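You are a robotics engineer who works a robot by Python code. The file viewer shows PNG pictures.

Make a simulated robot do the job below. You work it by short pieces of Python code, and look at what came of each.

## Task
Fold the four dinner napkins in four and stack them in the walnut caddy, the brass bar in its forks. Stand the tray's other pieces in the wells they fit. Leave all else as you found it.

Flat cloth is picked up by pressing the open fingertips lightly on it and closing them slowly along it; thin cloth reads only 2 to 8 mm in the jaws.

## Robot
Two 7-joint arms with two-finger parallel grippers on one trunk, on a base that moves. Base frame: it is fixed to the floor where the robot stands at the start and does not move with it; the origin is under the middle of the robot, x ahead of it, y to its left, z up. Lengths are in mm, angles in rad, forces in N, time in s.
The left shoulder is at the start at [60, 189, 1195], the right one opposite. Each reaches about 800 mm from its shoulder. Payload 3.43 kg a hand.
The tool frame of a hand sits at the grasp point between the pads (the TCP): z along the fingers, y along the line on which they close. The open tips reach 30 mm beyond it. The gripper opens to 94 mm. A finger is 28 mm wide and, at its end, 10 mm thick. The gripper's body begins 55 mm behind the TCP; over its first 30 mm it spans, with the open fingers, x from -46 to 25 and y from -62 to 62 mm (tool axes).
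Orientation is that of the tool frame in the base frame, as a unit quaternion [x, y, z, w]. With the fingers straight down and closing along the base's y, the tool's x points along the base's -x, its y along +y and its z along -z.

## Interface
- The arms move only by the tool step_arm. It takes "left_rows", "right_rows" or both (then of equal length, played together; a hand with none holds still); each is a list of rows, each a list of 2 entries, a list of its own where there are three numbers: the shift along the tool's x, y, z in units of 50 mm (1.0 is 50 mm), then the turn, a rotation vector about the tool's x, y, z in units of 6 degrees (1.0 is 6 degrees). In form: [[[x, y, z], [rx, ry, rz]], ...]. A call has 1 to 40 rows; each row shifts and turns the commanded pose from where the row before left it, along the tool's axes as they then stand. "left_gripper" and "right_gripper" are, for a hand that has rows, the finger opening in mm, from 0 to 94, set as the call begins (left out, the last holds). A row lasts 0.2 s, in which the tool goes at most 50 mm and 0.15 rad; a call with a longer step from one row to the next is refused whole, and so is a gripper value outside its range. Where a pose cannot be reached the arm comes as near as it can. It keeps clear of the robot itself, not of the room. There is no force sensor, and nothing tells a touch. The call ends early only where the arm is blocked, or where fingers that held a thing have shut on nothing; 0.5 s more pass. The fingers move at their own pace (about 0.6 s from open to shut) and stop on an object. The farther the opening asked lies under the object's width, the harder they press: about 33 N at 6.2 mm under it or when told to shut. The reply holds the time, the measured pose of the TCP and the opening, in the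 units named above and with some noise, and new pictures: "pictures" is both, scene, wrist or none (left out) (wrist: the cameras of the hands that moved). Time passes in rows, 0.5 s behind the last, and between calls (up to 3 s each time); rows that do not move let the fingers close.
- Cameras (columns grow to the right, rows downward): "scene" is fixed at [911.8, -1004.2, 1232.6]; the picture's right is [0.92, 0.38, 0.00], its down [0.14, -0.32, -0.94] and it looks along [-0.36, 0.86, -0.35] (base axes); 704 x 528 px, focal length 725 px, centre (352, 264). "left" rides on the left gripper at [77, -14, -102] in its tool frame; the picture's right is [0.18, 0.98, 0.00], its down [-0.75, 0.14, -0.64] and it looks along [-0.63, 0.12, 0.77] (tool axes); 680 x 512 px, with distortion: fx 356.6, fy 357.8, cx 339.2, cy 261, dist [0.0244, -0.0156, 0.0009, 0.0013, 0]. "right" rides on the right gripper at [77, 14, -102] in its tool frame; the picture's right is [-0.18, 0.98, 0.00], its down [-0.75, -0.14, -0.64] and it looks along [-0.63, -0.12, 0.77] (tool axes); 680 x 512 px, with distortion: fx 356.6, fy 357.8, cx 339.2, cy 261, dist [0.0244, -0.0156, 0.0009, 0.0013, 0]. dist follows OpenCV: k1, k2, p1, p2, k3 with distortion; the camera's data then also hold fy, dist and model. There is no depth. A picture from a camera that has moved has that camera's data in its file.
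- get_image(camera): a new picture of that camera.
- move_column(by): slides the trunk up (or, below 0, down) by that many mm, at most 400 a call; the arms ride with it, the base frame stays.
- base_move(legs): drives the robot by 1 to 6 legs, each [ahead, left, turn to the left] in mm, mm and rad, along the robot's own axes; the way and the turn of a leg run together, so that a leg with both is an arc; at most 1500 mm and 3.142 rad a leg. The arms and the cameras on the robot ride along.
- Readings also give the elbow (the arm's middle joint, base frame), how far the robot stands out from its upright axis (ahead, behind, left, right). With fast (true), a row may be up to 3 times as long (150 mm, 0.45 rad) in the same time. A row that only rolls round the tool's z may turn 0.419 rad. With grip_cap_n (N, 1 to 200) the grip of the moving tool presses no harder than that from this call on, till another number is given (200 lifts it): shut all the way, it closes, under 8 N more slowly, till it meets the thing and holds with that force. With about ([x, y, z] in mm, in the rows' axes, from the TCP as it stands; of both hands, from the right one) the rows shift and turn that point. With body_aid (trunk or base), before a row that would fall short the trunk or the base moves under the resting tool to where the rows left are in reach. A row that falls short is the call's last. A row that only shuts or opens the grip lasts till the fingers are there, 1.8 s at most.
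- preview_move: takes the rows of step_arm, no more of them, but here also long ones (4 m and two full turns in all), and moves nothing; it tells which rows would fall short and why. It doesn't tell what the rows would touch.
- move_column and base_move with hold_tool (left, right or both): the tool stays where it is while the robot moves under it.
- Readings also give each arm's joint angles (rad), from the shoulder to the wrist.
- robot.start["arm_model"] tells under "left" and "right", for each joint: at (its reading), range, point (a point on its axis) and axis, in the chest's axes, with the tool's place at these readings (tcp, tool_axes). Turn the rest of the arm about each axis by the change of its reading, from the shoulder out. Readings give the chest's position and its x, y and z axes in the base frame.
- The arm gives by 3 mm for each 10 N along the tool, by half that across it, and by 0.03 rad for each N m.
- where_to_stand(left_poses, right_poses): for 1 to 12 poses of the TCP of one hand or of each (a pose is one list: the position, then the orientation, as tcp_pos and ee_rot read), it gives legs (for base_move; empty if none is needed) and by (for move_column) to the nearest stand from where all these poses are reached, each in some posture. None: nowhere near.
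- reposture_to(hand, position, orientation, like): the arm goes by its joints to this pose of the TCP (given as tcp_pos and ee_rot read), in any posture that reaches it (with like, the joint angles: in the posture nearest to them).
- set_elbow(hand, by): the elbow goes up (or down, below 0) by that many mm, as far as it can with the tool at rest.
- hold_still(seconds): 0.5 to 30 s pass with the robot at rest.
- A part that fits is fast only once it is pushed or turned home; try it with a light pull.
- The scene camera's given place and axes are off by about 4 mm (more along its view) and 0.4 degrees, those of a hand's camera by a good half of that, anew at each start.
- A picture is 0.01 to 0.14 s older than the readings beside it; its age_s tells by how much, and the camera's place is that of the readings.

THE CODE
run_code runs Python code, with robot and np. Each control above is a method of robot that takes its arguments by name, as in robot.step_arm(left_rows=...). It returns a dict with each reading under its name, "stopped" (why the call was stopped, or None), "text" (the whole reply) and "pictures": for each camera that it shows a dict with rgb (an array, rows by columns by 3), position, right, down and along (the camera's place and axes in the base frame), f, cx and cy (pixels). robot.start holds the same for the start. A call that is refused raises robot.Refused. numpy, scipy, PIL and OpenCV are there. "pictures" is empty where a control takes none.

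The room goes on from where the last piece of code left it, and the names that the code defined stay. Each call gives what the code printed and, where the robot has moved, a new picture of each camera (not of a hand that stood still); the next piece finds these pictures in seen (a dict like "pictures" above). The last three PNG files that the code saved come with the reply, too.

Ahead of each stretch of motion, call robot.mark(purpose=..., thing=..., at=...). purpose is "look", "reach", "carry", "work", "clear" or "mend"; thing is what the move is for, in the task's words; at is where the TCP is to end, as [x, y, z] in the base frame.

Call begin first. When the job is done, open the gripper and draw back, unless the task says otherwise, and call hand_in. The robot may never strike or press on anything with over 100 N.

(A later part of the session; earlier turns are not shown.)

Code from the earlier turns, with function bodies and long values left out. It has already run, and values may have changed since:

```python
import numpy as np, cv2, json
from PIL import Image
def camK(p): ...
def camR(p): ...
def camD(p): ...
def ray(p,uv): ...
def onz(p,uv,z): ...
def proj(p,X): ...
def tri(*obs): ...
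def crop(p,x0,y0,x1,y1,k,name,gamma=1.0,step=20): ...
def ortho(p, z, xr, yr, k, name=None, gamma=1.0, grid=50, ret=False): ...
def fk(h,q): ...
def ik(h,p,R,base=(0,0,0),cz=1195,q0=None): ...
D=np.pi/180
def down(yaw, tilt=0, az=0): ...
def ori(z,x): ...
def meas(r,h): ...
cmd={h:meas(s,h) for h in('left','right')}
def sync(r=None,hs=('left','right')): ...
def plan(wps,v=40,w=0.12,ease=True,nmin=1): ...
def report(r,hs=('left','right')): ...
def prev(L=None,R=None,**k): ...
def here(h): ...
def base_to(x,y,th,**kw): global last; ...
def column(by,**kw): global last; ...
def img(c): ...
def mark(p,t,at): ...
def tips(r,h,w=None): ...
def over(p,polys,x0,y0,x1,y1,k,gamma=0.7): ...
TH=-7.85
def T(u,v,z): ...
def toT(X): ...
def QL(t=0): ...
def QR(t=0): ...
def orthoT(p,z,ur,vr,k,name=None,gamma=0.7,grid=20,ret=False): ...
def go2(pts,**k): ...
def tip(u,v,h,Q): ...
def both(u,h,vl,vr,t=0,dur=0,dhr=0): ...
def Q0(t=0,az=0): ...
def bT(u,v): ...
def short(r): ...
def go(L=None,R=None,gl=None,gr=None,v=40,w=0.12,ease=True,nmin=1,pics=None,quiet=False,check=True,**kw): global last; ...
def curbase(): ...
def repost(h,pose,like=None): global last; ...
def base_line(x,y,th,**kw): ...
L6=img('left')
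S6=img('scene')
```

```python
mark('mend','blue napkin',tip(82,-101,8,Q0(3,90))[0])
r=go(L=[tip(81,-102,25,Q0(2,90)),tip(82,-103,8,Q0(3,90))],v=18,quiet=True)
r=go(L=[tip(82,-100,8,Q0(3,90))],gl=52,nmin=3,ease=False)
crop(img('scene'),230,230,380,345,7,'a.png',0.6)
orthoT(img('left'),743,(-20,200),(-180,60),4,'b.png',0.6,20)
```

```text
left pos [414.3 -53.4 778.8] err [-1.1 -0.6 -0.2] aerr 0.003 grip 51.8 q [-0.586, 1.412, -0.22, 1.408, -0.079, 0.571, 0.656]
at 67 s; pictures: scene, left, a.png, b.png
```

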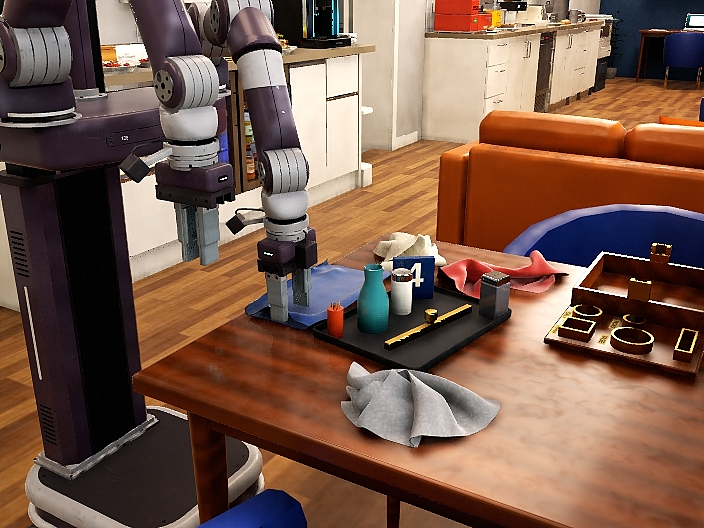

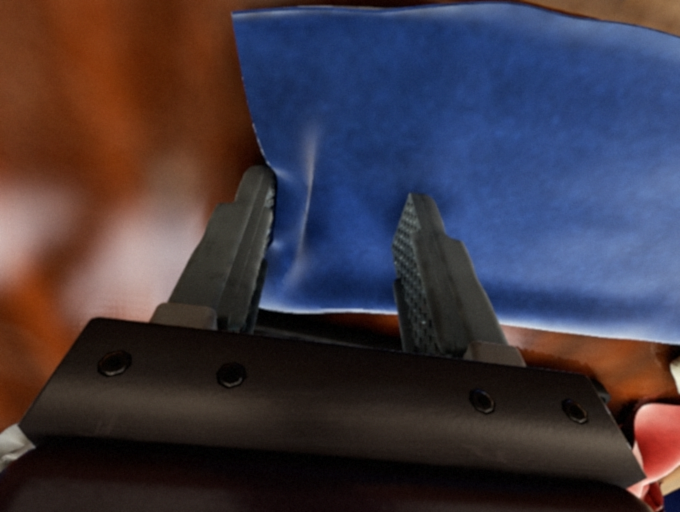

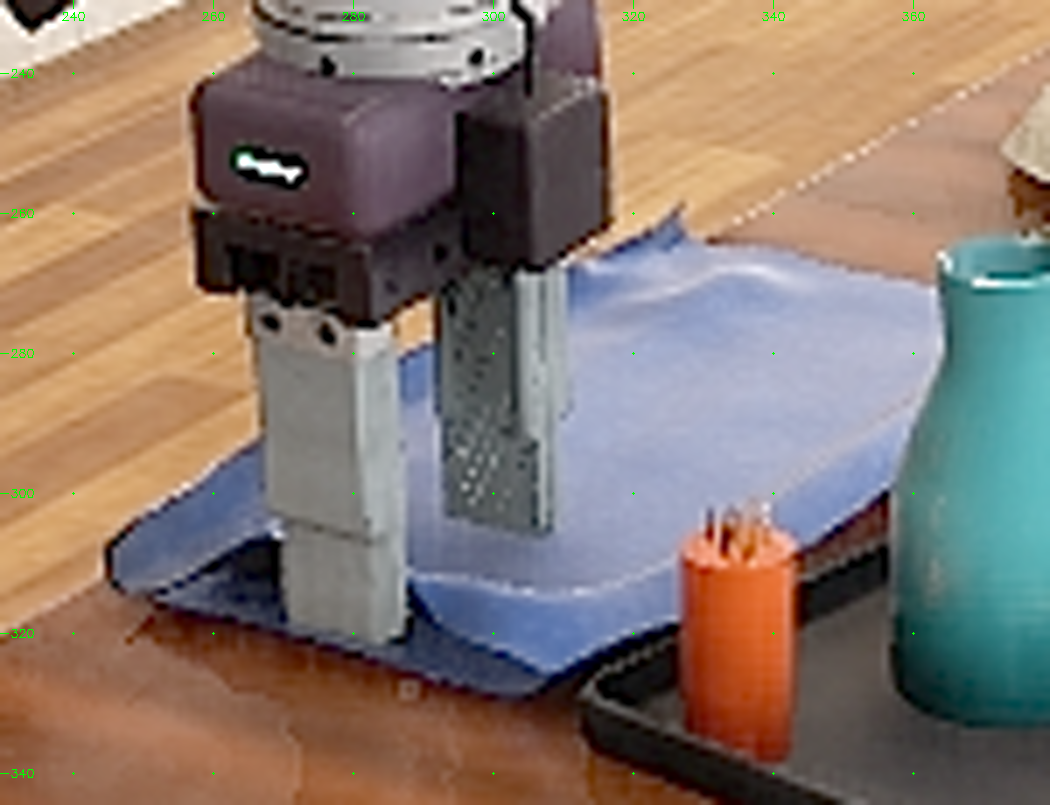

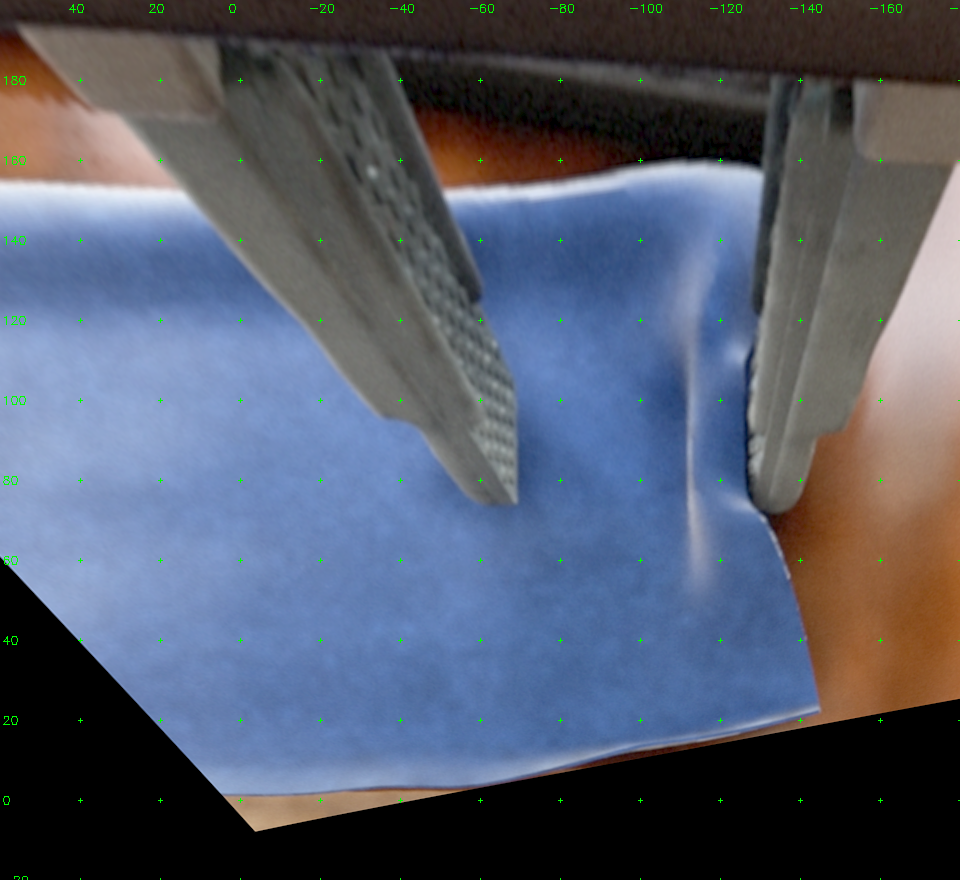

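```python
mark('reach','blue napkin',tip(82,-83,-1,Q0(8,90))[0])
r=go(L=[tip(82,-104,8,Q0(3,90))],gl=44,nmin=1,ease=False,quiet=True)
r=go(L=[tip(82,-104,-1.5,Q0(3,90))],nmin=2,ease=False)
for w,v_,t in [(32,-98,3.7),(20,-92,5)]:
    r=go(L=[tip(82,v_,-1.5,Q0(t,90))],gl=w,nmin=2,ease=False)
crop(img('scene'),230,230,380,345,7,'a.png',0.6)
```

```text
left pos [414.5 -57.3 773.8] err [-0.3 -0.5  4.3] aerr 0.010 grip 43.7 q [-0.59, 1.433, -0.218, 1.382, -0.068, 0.567, 0.648]
left pos [416.1 -53.7 773.5] err [ 0.5 -2.5  4.1] aerr 0.016 grip 31.8 q [-0.583, 1.428, -0.215, 1.389, -0.079, 0.564, 0.651]
left pos [416.7 -48.5 773.4] err [ 0.4 -2.6  4. ] aerr 0.018 grip 20.4 q [-0.583, 1.424, -0.211, 1.393, -0.112, 0.572, 0.679]
at 70 s; pictures: scene, left, a.png
```

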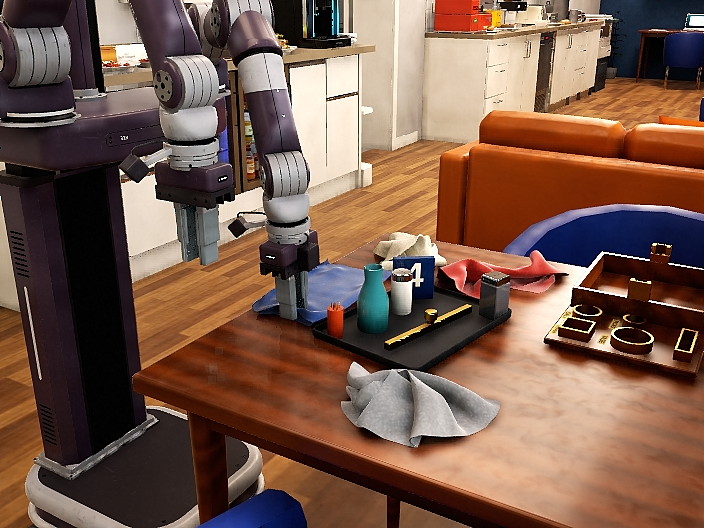

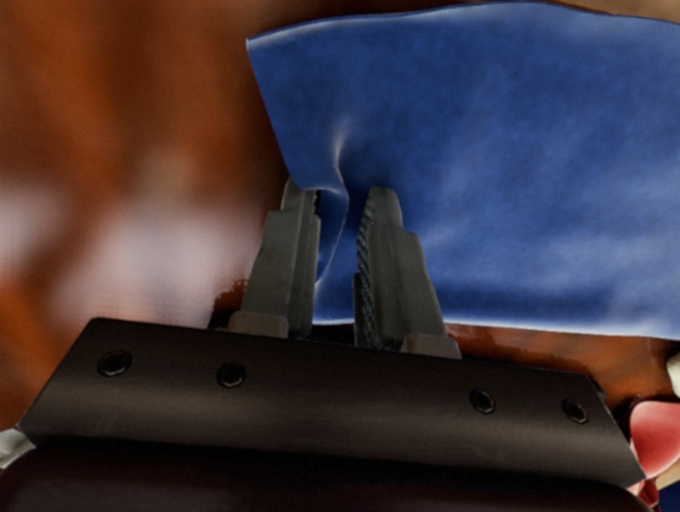

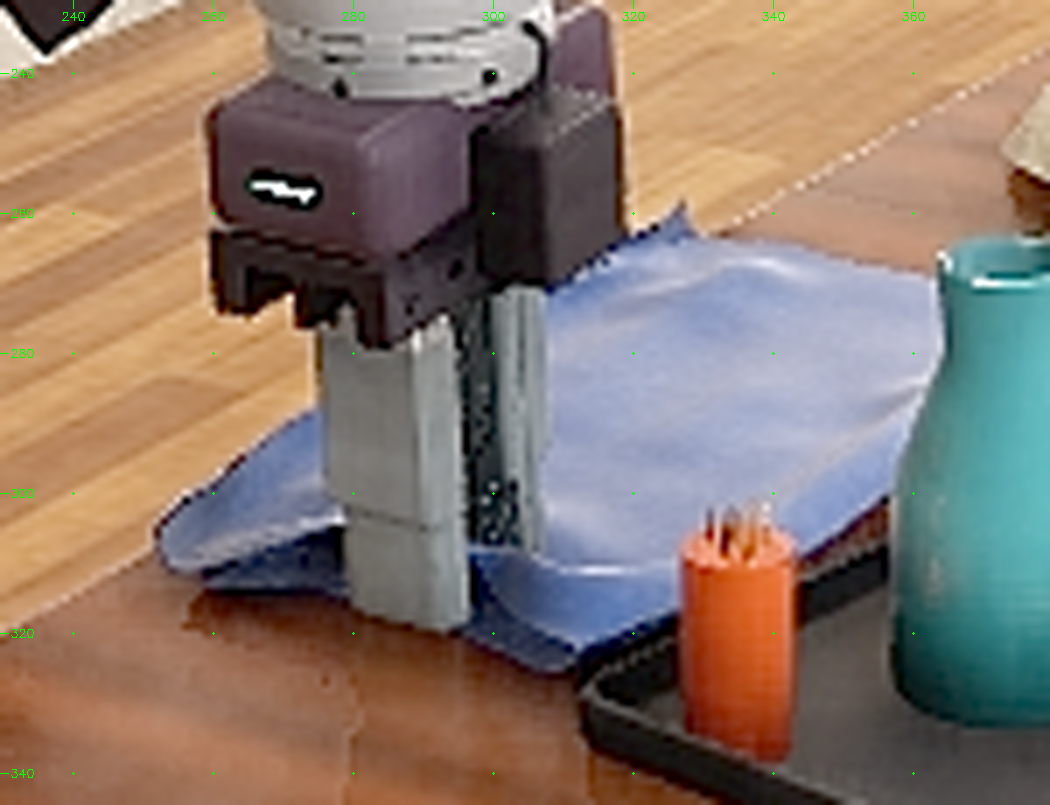

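```python
r=go(L=[tip(82,-84,-1.5,Q0(7,90))],gl=0,nmin=5,ease=False)
mark('work','blue napkin',tip(80,-62,50,Q0())[0])
r=go(L=[tip(82,-82,18,Q0(5,90)),tip(80,-62,50,Q0())],v=18)
crop(img('scene'),230,230,380,345,7,'a.png',0.6)
```

```text
left pos [417.4 -40.9 773.1] err [ 0.1 -1.9  3.8] aerr 0.010 grip 2.6 q [-0.586, 1.429, -0.209, 1.384, -0.176, 0.604, 0.737]
left pos [418.1 -13.9 820.8] err [-0.7 -0.6 -0.2] aerr 0.002 grip 2.2 q [-0.497, 1.22, -0.178, 1.623, 0.003, 0.475, 0.496]
at 73 s; pictures: scene, left, a.png
```

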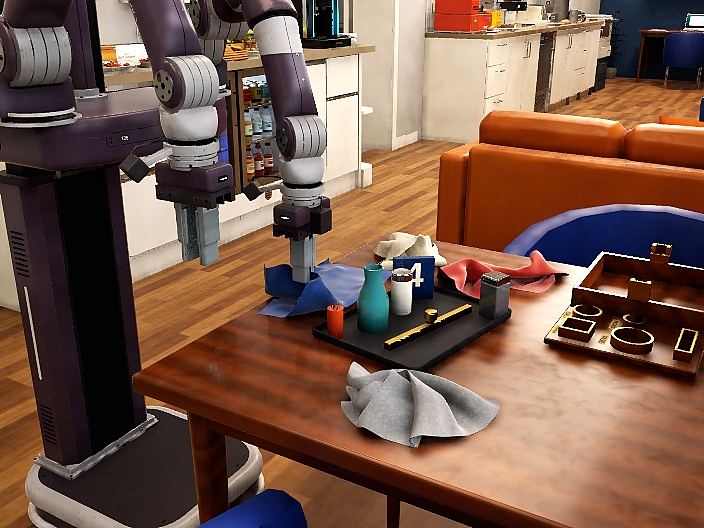

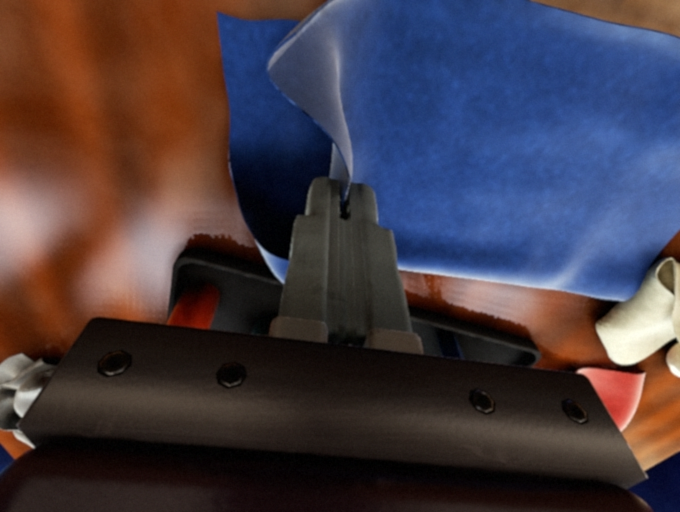

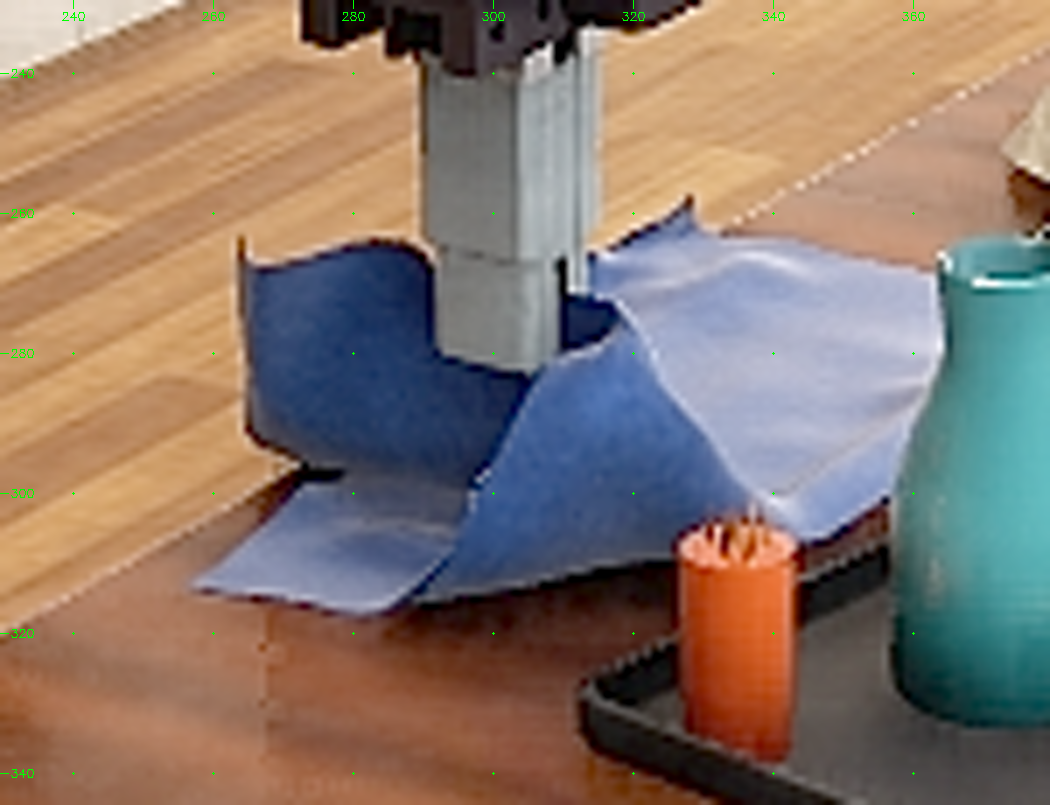

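```python
L6=img('left')
print(toT(onz(L6,(218,12),742)),toT(onz(L6,(232,160),742)))
mark('mend','blue napkin',tip(82,-100,40,Q0())[0])
r=go(L=[tip(82,-85,28,Q0()),tip(83,-92,8,Q0())],v=18,quiet=True)
r=go(L=[tip(83,-94,8,Q0())],gl=60,nmin=2,ease=False,quiet=True)
r=go(L=[tip(82,-104,18,Q0()),tip(80,-100,45,Q0())],v=18)
crop(img('scene'),230,230,380,345,7,'a.png',0.6)
orthoT(img('left'),743,(-20,200),(-180,100),4,'b.png',0.6,20)
```

```text
[  27.5 -122.8  742. ] [  92.4 -117.3  742. ]
left pos [412.9 -50.6 816.2] err [-0.7  0.4  0.2] aerr 0.003 grip 59.6 q [-0.564, 1.271, -0.178, 1.511, 0.005, 0.538, 0.562]
at 77 s; pictures: scene, left, a.png, b.png
```

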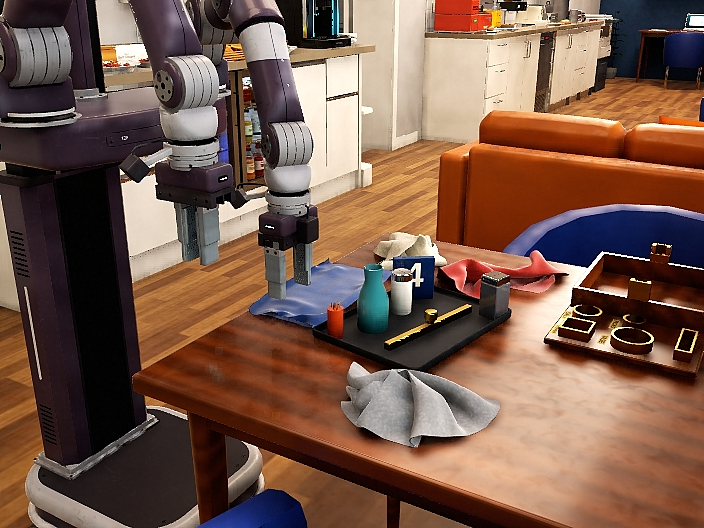

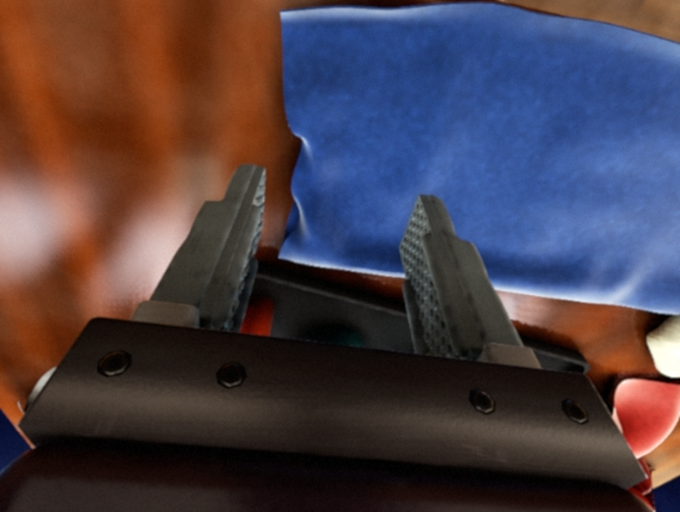

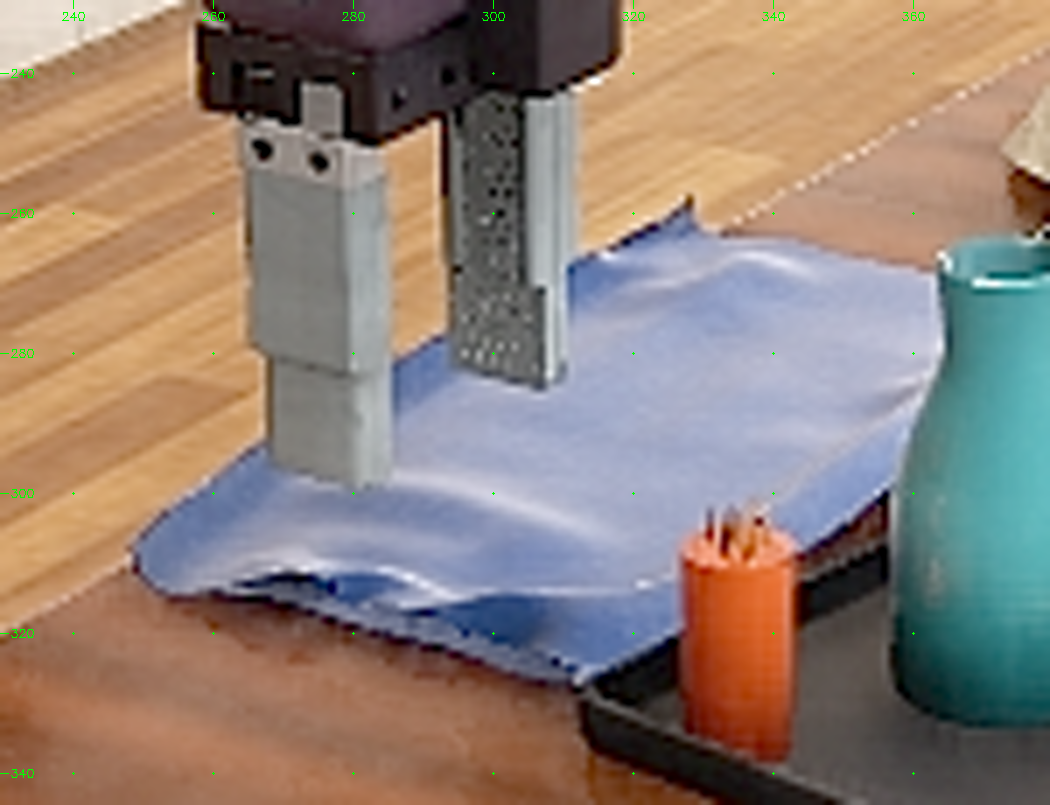

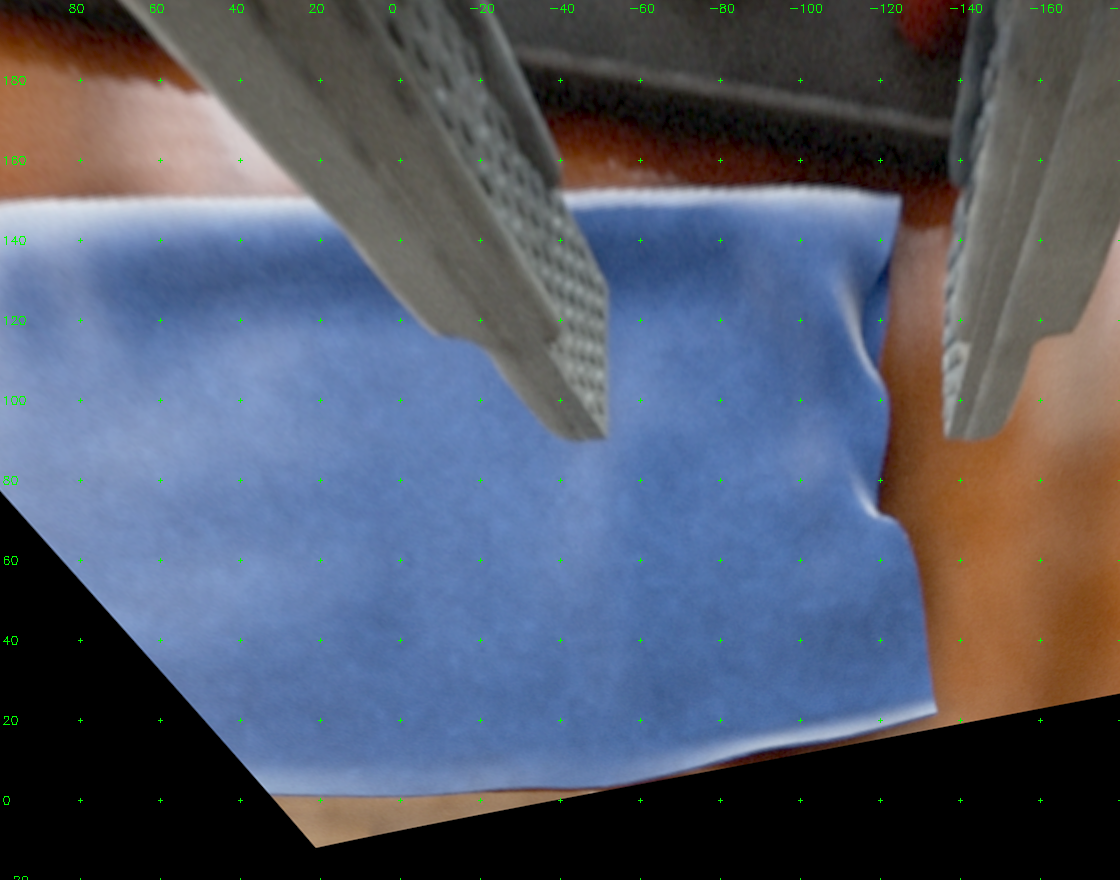

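```python
mark('reach','blue napkin',tip(82,-85,-1,Q0())[0])
r=go(L=[tip(82,-85,22,Q0()),tip(82,-85,-1,Q0())],gl=44,v=12)
r=go(L=here('left'),gl=0,nmin=6,ease=False)
crop(img('scene'),230,230,380,345,7,'a.png',0.6)
```

```text
left pos [417.7 -37.1 773.4] err [ 0.1 -0.7  3.4] aerr 0.004 grip 43.7 q [-0.534, 1.367, -0.148, 1.442, 0.009, 0.482, 0.527]
left pos [417.9 -37.7 773.3] err [ 0.3 -1.3  3.3] aerr 0.005 grip 7.0 q [-0.538, 1.361, -0.147, 1.445, 0.005, 0.476, 0.534]
at 85 s; pictures: scene, left, a.png
```

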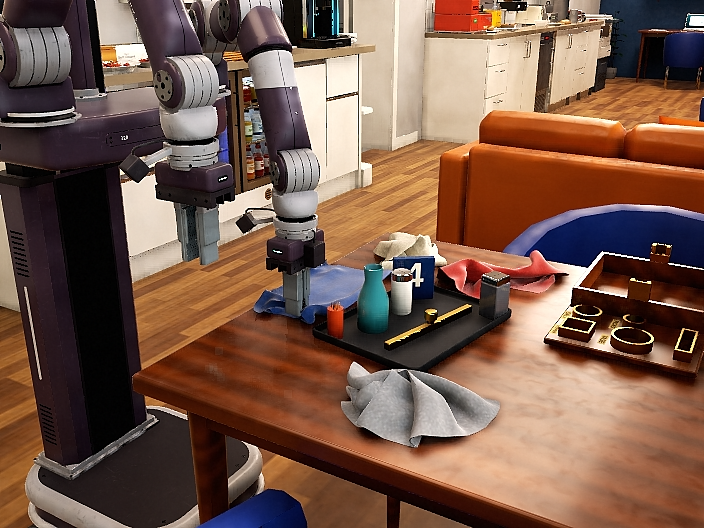

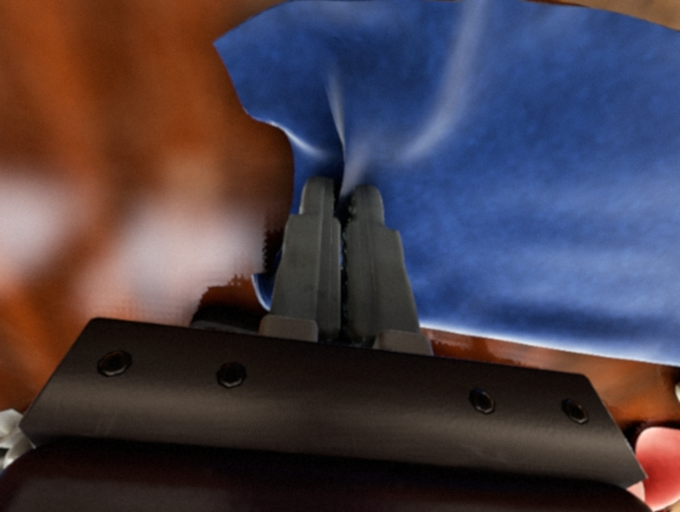

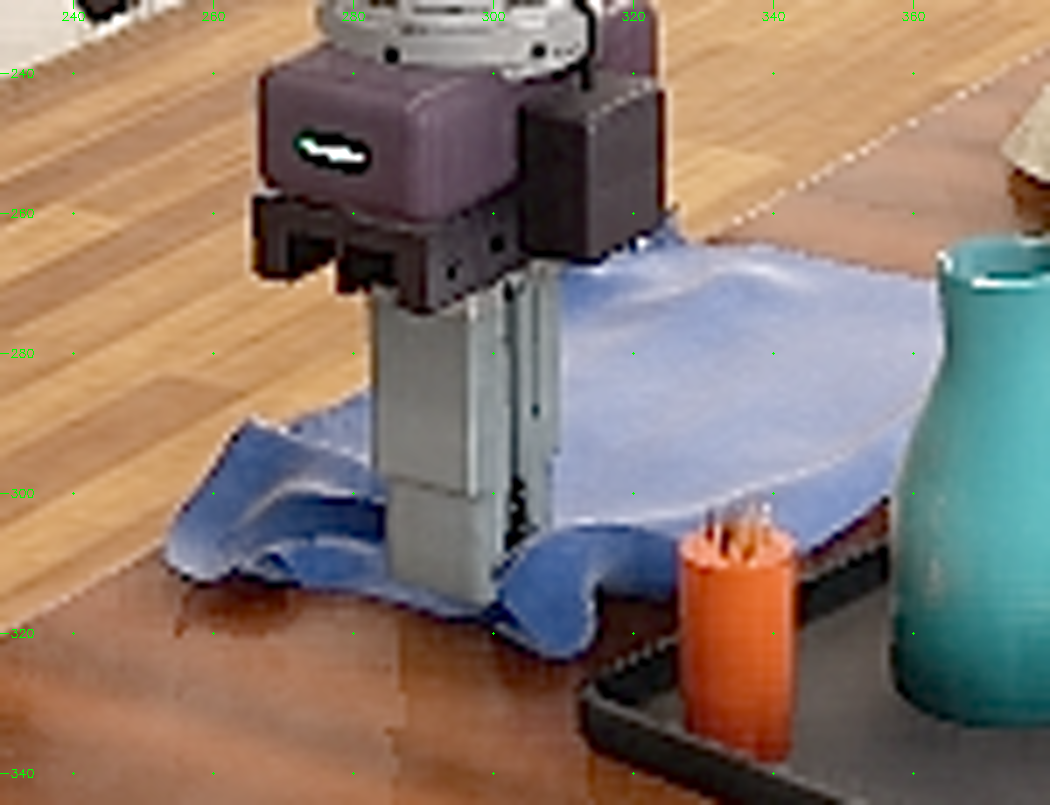

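```python
mark('carry','blue napkin',tip(20,195,295,QL())[0])
r=go(L=[tip(82,-75,45,Q0()),tip(80,-30,140,Q0()),tip(65,50,245,down(TH-20)),tip(20,190,295,QL())],v=[22,30,32,32],w=0.13)
crop(img('scene'),240,60,440,300,4,'a.png',0.7)
```

```text
left pos [ 394.2  245.9 1066. ] err [0.4 1.4 0. ] aerr 0.002 grip 1.9 q [0.101, 0.387, -0.154, 2.131, 0.002, 0.771, -1.672]
at 90 s; pictures: scene, left, a.png
```

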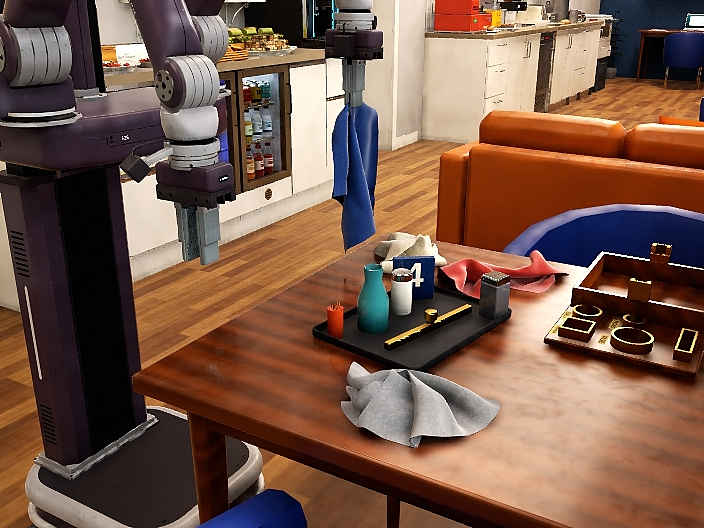

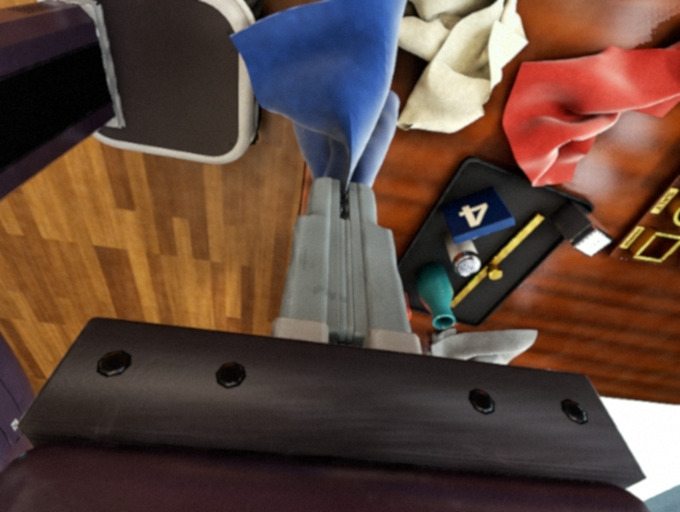

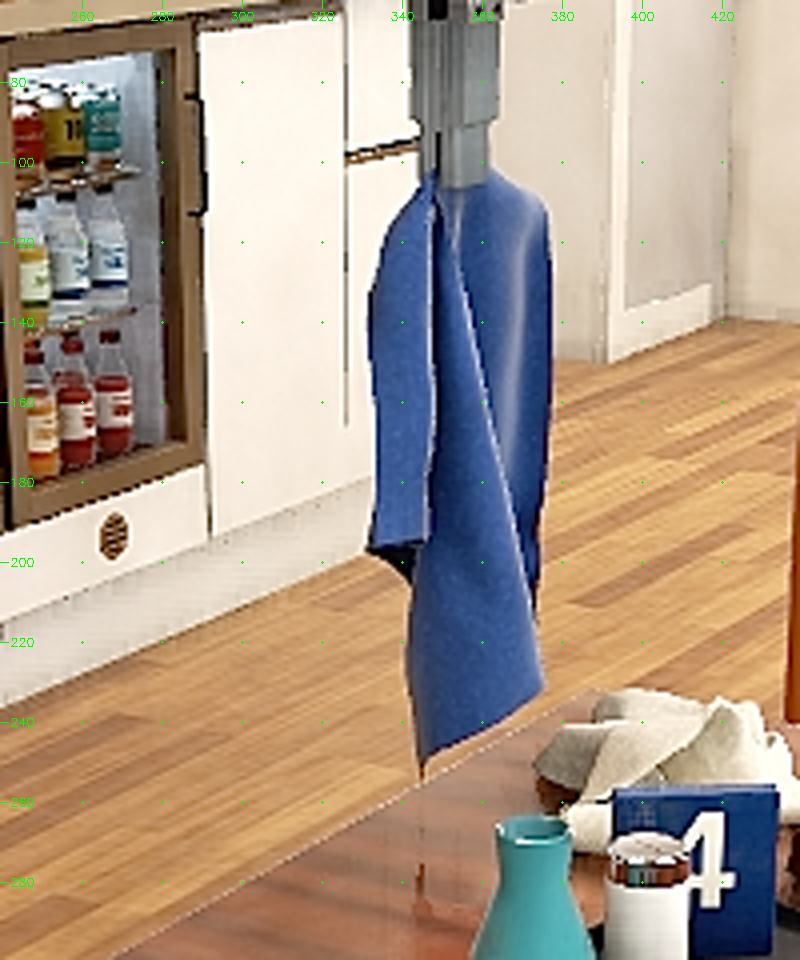

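```python
def bT(u,v,a=0): p=T(u,v,0); return (p[0],p[1],(TH+a)*D)
def QY(a,t=0,az=0): return down(TH+a,t,TH+az)
mark('mend','blue napkin',tip(125,-290,15,QY(20))[0])
r=go(L=[tip(-50,215,300,QY(-35))],quiet=True,w=0.14)
base_to(*bT(-300,-50,-45))
print(toT(cmd['left'][0]),toT(cmd['right'][0]))
r=go(L=[tip(40,-70,270,QY(-25)),tip(50,-90,225,QY(10)),tip(85,-190,130,QY(20)),tip(125,-285,15,QY(20))],v=28,w=0.14)
```

```text
base [45.2, 52.5, -0.929] None
[ 111.3 -109.  1070.2] [-169.5 -543.9  921. ]
left pos [ 432.6 -240.9  786.2] err [-0.3 -0.5  0.2] aerr 0.002 grip 1.9 q [-0.136, 1.056, 0.187, 1.604, -0.002, 0.291, 1.274]
at 101 s; pictures: scene, right, left
```

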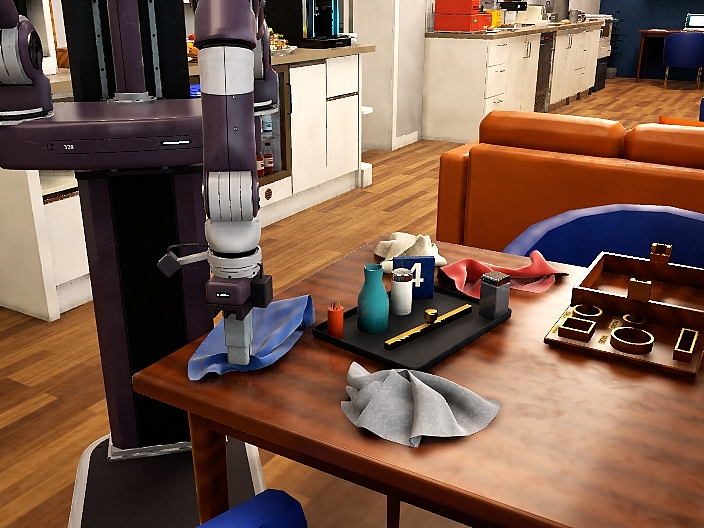

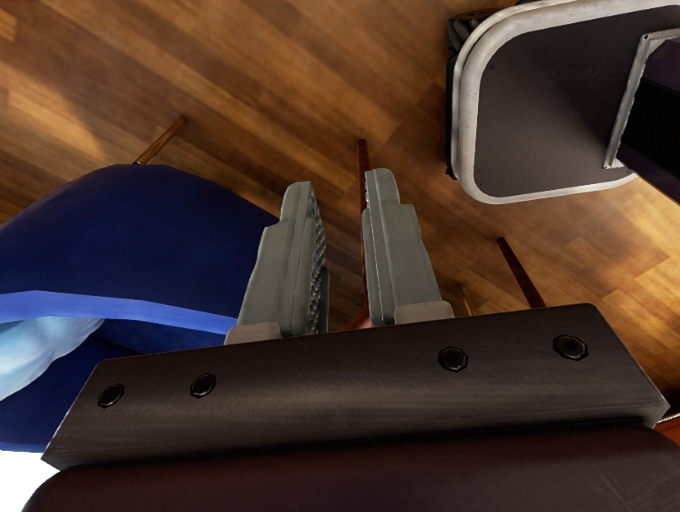

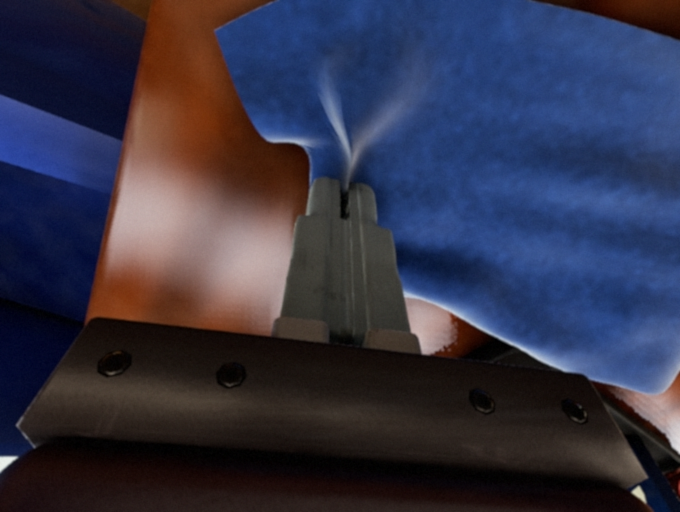

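```python
S7=img('scene');R7=img('right')
crop(S7,170,270,350,400,8,'a.png',0.6)
for uv in [(362,140),(501,238),(462,284),(185,118)]: print(toT(onz(R7,uv,0)))
```

```text
[  57.3 -311.4    0. ]
[ 64.2 303.1   0. ]
[297.8 356.2   0. ]
[ 286.  -756.7    0. ]
at 101 s; pictures: a.png
```

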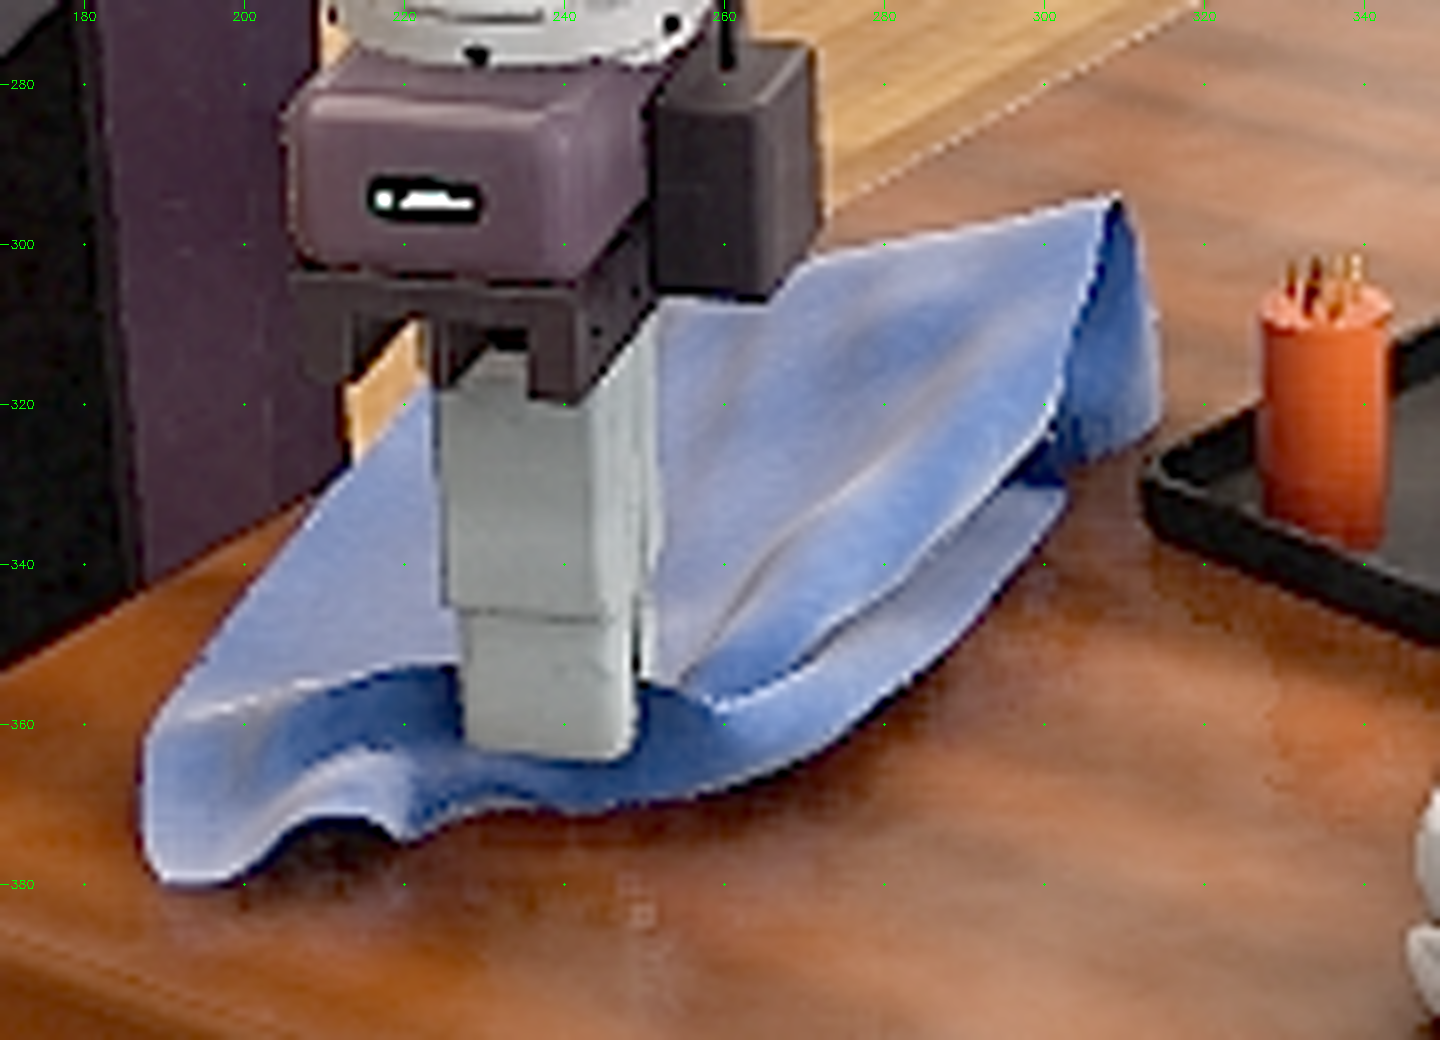

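```python
for uv in [(190,379),(303,330),(222,374),(270,365),(290,350)]: print(toT(onz(S7,uv,743)))
mark('reach','blue napkin',tip(130,-150,135,QY(-85))[0])
r=go(L=here('left'),gl=40,nmin=2,ease=False,quiet=True)
r=go(L=[tip(125,-280,70,QY(10)),tip(125,-200,130,QY(-50)),tip(125,-140,135,QY(-85))],R=[tip(-130,-510,150,QY(35)),tip(-30,-410,135,QY(15)),tip(55,-345,110,QY(0))],gr=40,w=0.14)
L7,R7=img('left'),img('right')
a=orthoT(R7,744,(-40,260),(-400,-40),2,None,0.6,20,True);b=orthoT(L7,744,(-40,260),(-400,-40),2,None,0.7,20,True)
Image.fromarray(np.hstack([b,a])).save('a.png')
```

```text
[  78.7 -344.8  743. ]
[ 125.2 -142.   743. ]
[ 107.  -312.3  743. ]
[ 148.3 -258.4  743. ]
[ 146.3 -207.   743. ]
left pos [452.9 -97.1 905.9] err [ 0.2 -0.3 -0.1] aerr 0.005 grip 40.0 q [0.147, 0.506, 0.298, 2.119, -0.007, 0.211, -0.833]
right pos [ 355.6 -289.1  880.4] err [ 0.2  1.2 -0.6] aerr 0.006 grip 40.0 q [-0.522, 0.89, 0.188, 1.456, -0.005, 0.609, -0.262]
at 106 s; pictures: scene, right, left, a.png
```

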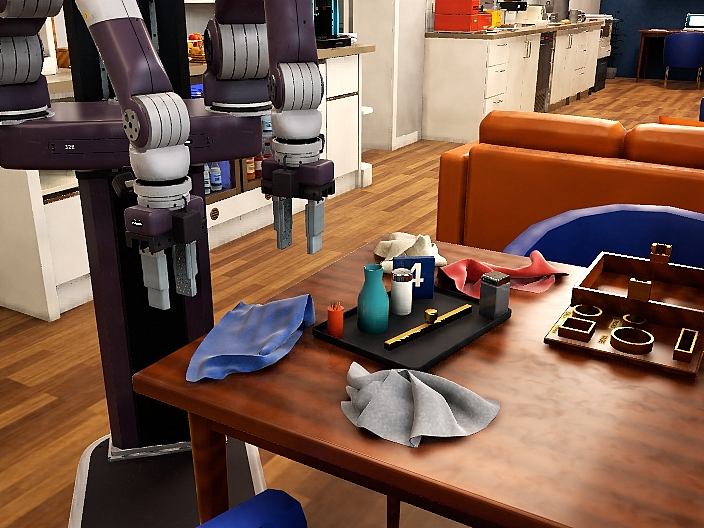

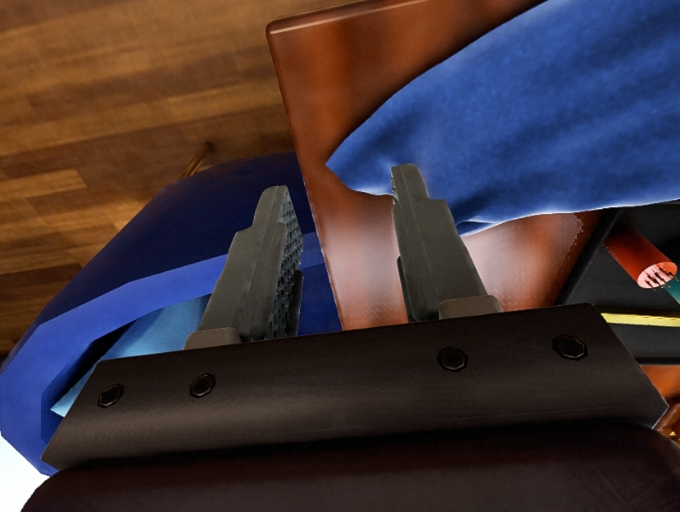

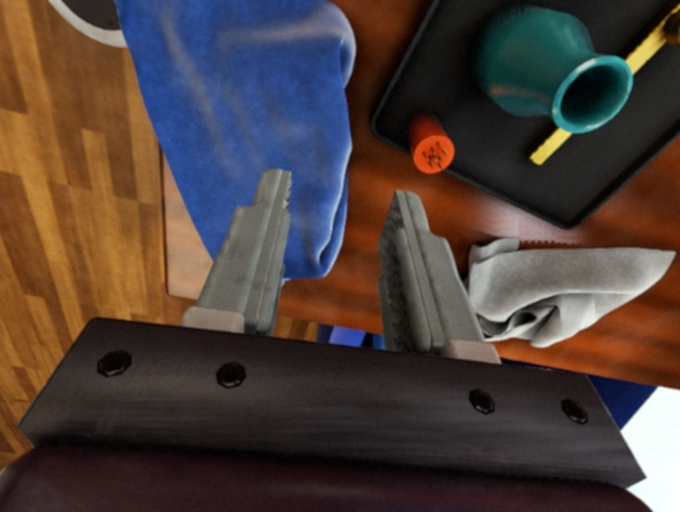

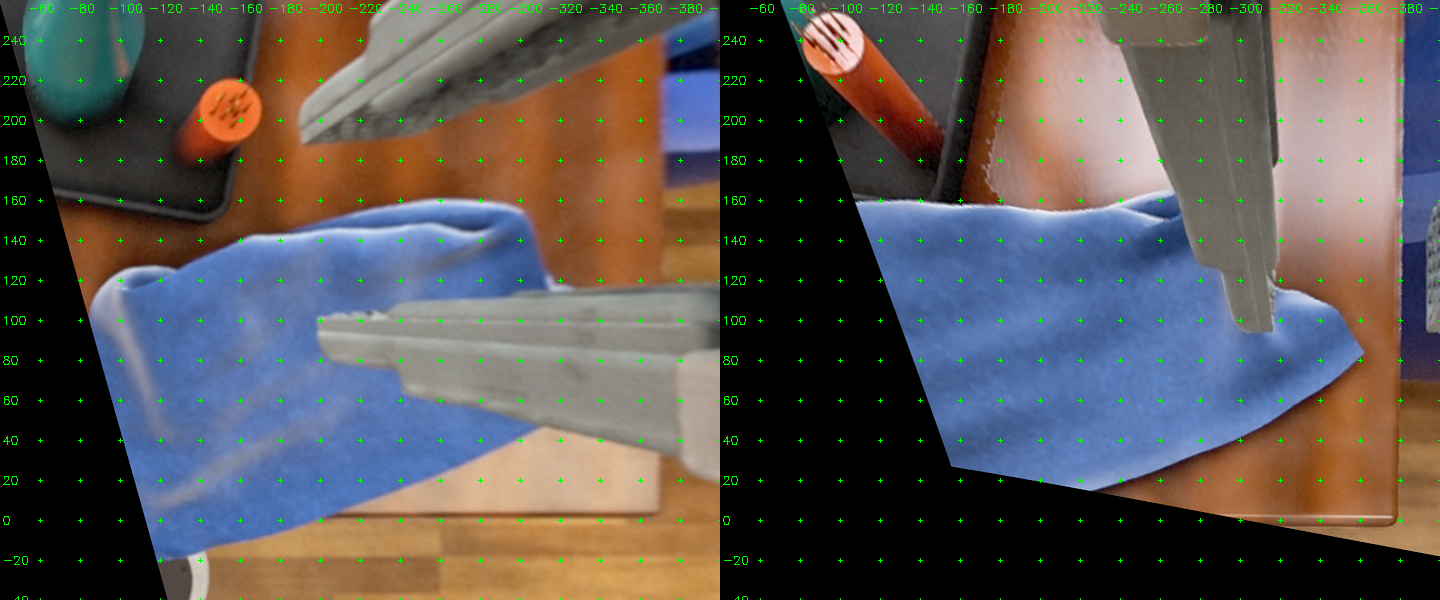

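```python
def corner_pose(C,e,side,along=22,w=40,out=4):
    # C corner (u,v); e unit along the held edge; side=+1 if the cloth lies to the left of e; camera on the corner's side
    e=np.array(e,float);e/=np.linalg.norm(e); nin=side*np.array([-e[1],e[0]])
    c=np.array(C)+along*e+((w+3)/2-out)*nin
    return c,np.degrees(np.arctan2(e[1],e[0]))
def press(h,u,v,Q,h0=-1.5,tgt=3.0,frm=None,g=None,vv=(35,16),w=0.14):
    key='L' if h=='left' else 'R'; gk={'gl' if h=='left' else 'gr':g}
    wp=(frm or [])+[tip(u,v,35,Q),tip(u,v,h0,Q)]
    r=go(**{key:wp},v=[vv[0]]*(len(wp)-1)+[vv[1]],w=w,**gk)
    for i in range(4):
        err=r[h+'_tcp_pos'][2]-cmd[h][0][2]
        if err>=tgt-1: break
        h0-=2.5; r=go(**{key:[tip(u,v,h0,Q)]})
    return r
def shut(h,cap=30,n=5):
    return go(**{('L' if h=='left' else 'R'):here(h),('gl' if h=='left' else 'gr'):0},nmin=n,ease=False,grip_cap_n=cap,check=False)
c,a=corner_pose((84,-361),(-0.62,0.78),-1,25,36);print(c,a)
mark('reach','blue napkin',tip(*c,0,QY(a))[0])
press('right',*c,QY(a),g=36,frm=[tip(75,-336,65,QY(a-25))]); shut('right',20)
```

```text
[  80.6 -331.8] 128.48019824834302
right pos [ 383.1 -280.2  771.7] err [0.6 0.5 2.2] aerr 0.003 grip 35.9 q [-0.56, 1.216, 0.208, 1.161, -0.003, 0.553, -2.464]
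right pos [ 384.2 -280.   771.6] err [1.7 0.7 2.1] aerr 0.007 grip 2.2 q [-0.562, 1.22, 0.204, 1.154, -0.007, 0.559, -2.466]
at 113 s; pictures: scene, right
```

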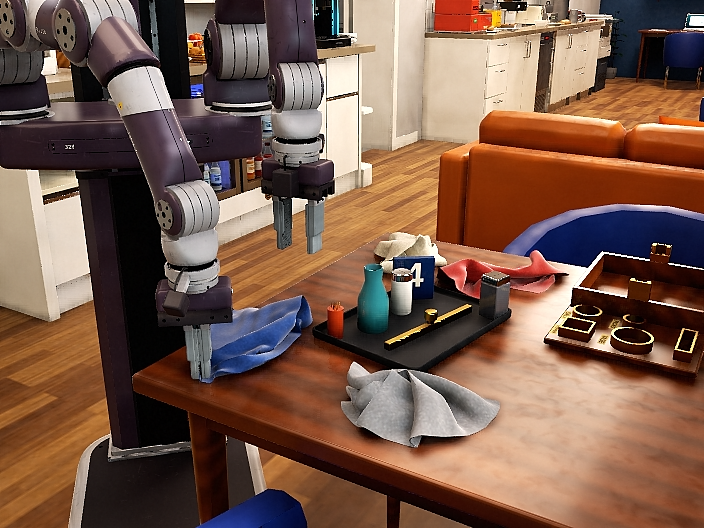

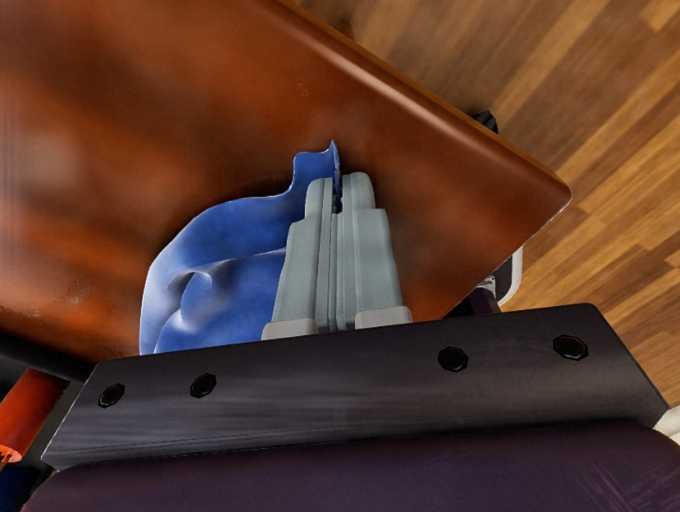

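```python
mark('work','blue napkin',tip(195,-405,50,QY(125,25,-18))[0])
r=go(R=[tip(95,-345,30,QY(128,5,-18)),tip(195,-405,50,QY(125,25,-18))],L=[tip(110,-150,132,QY(-78)),tip(55,-170,115,QY(-58))],v=28)
L7,R7=img('left'),img('right')
b=orthoT(L7,744,(-40,260),(-400,-100),3,'a.png',0.7,20,True)
```

```text
left pos [ 379.5 -117.3  886.2] err [ 0.2 -0.4  0.2] aerr 0.005 grip 40.0 q [-0.093, 0.504, 0.37, 2.182, -0.042, 0.084, -0.093]
right pos [ 475.2 -363.1  818.6] err [0.8 0.2 0.4] aerr 0.004 grip 2.2 q [-0.489, 1.234, 0.175, 1.023, -0.028, 0.274, -2.456]
at 114 s; pictures: scene, right, left, a.png
```

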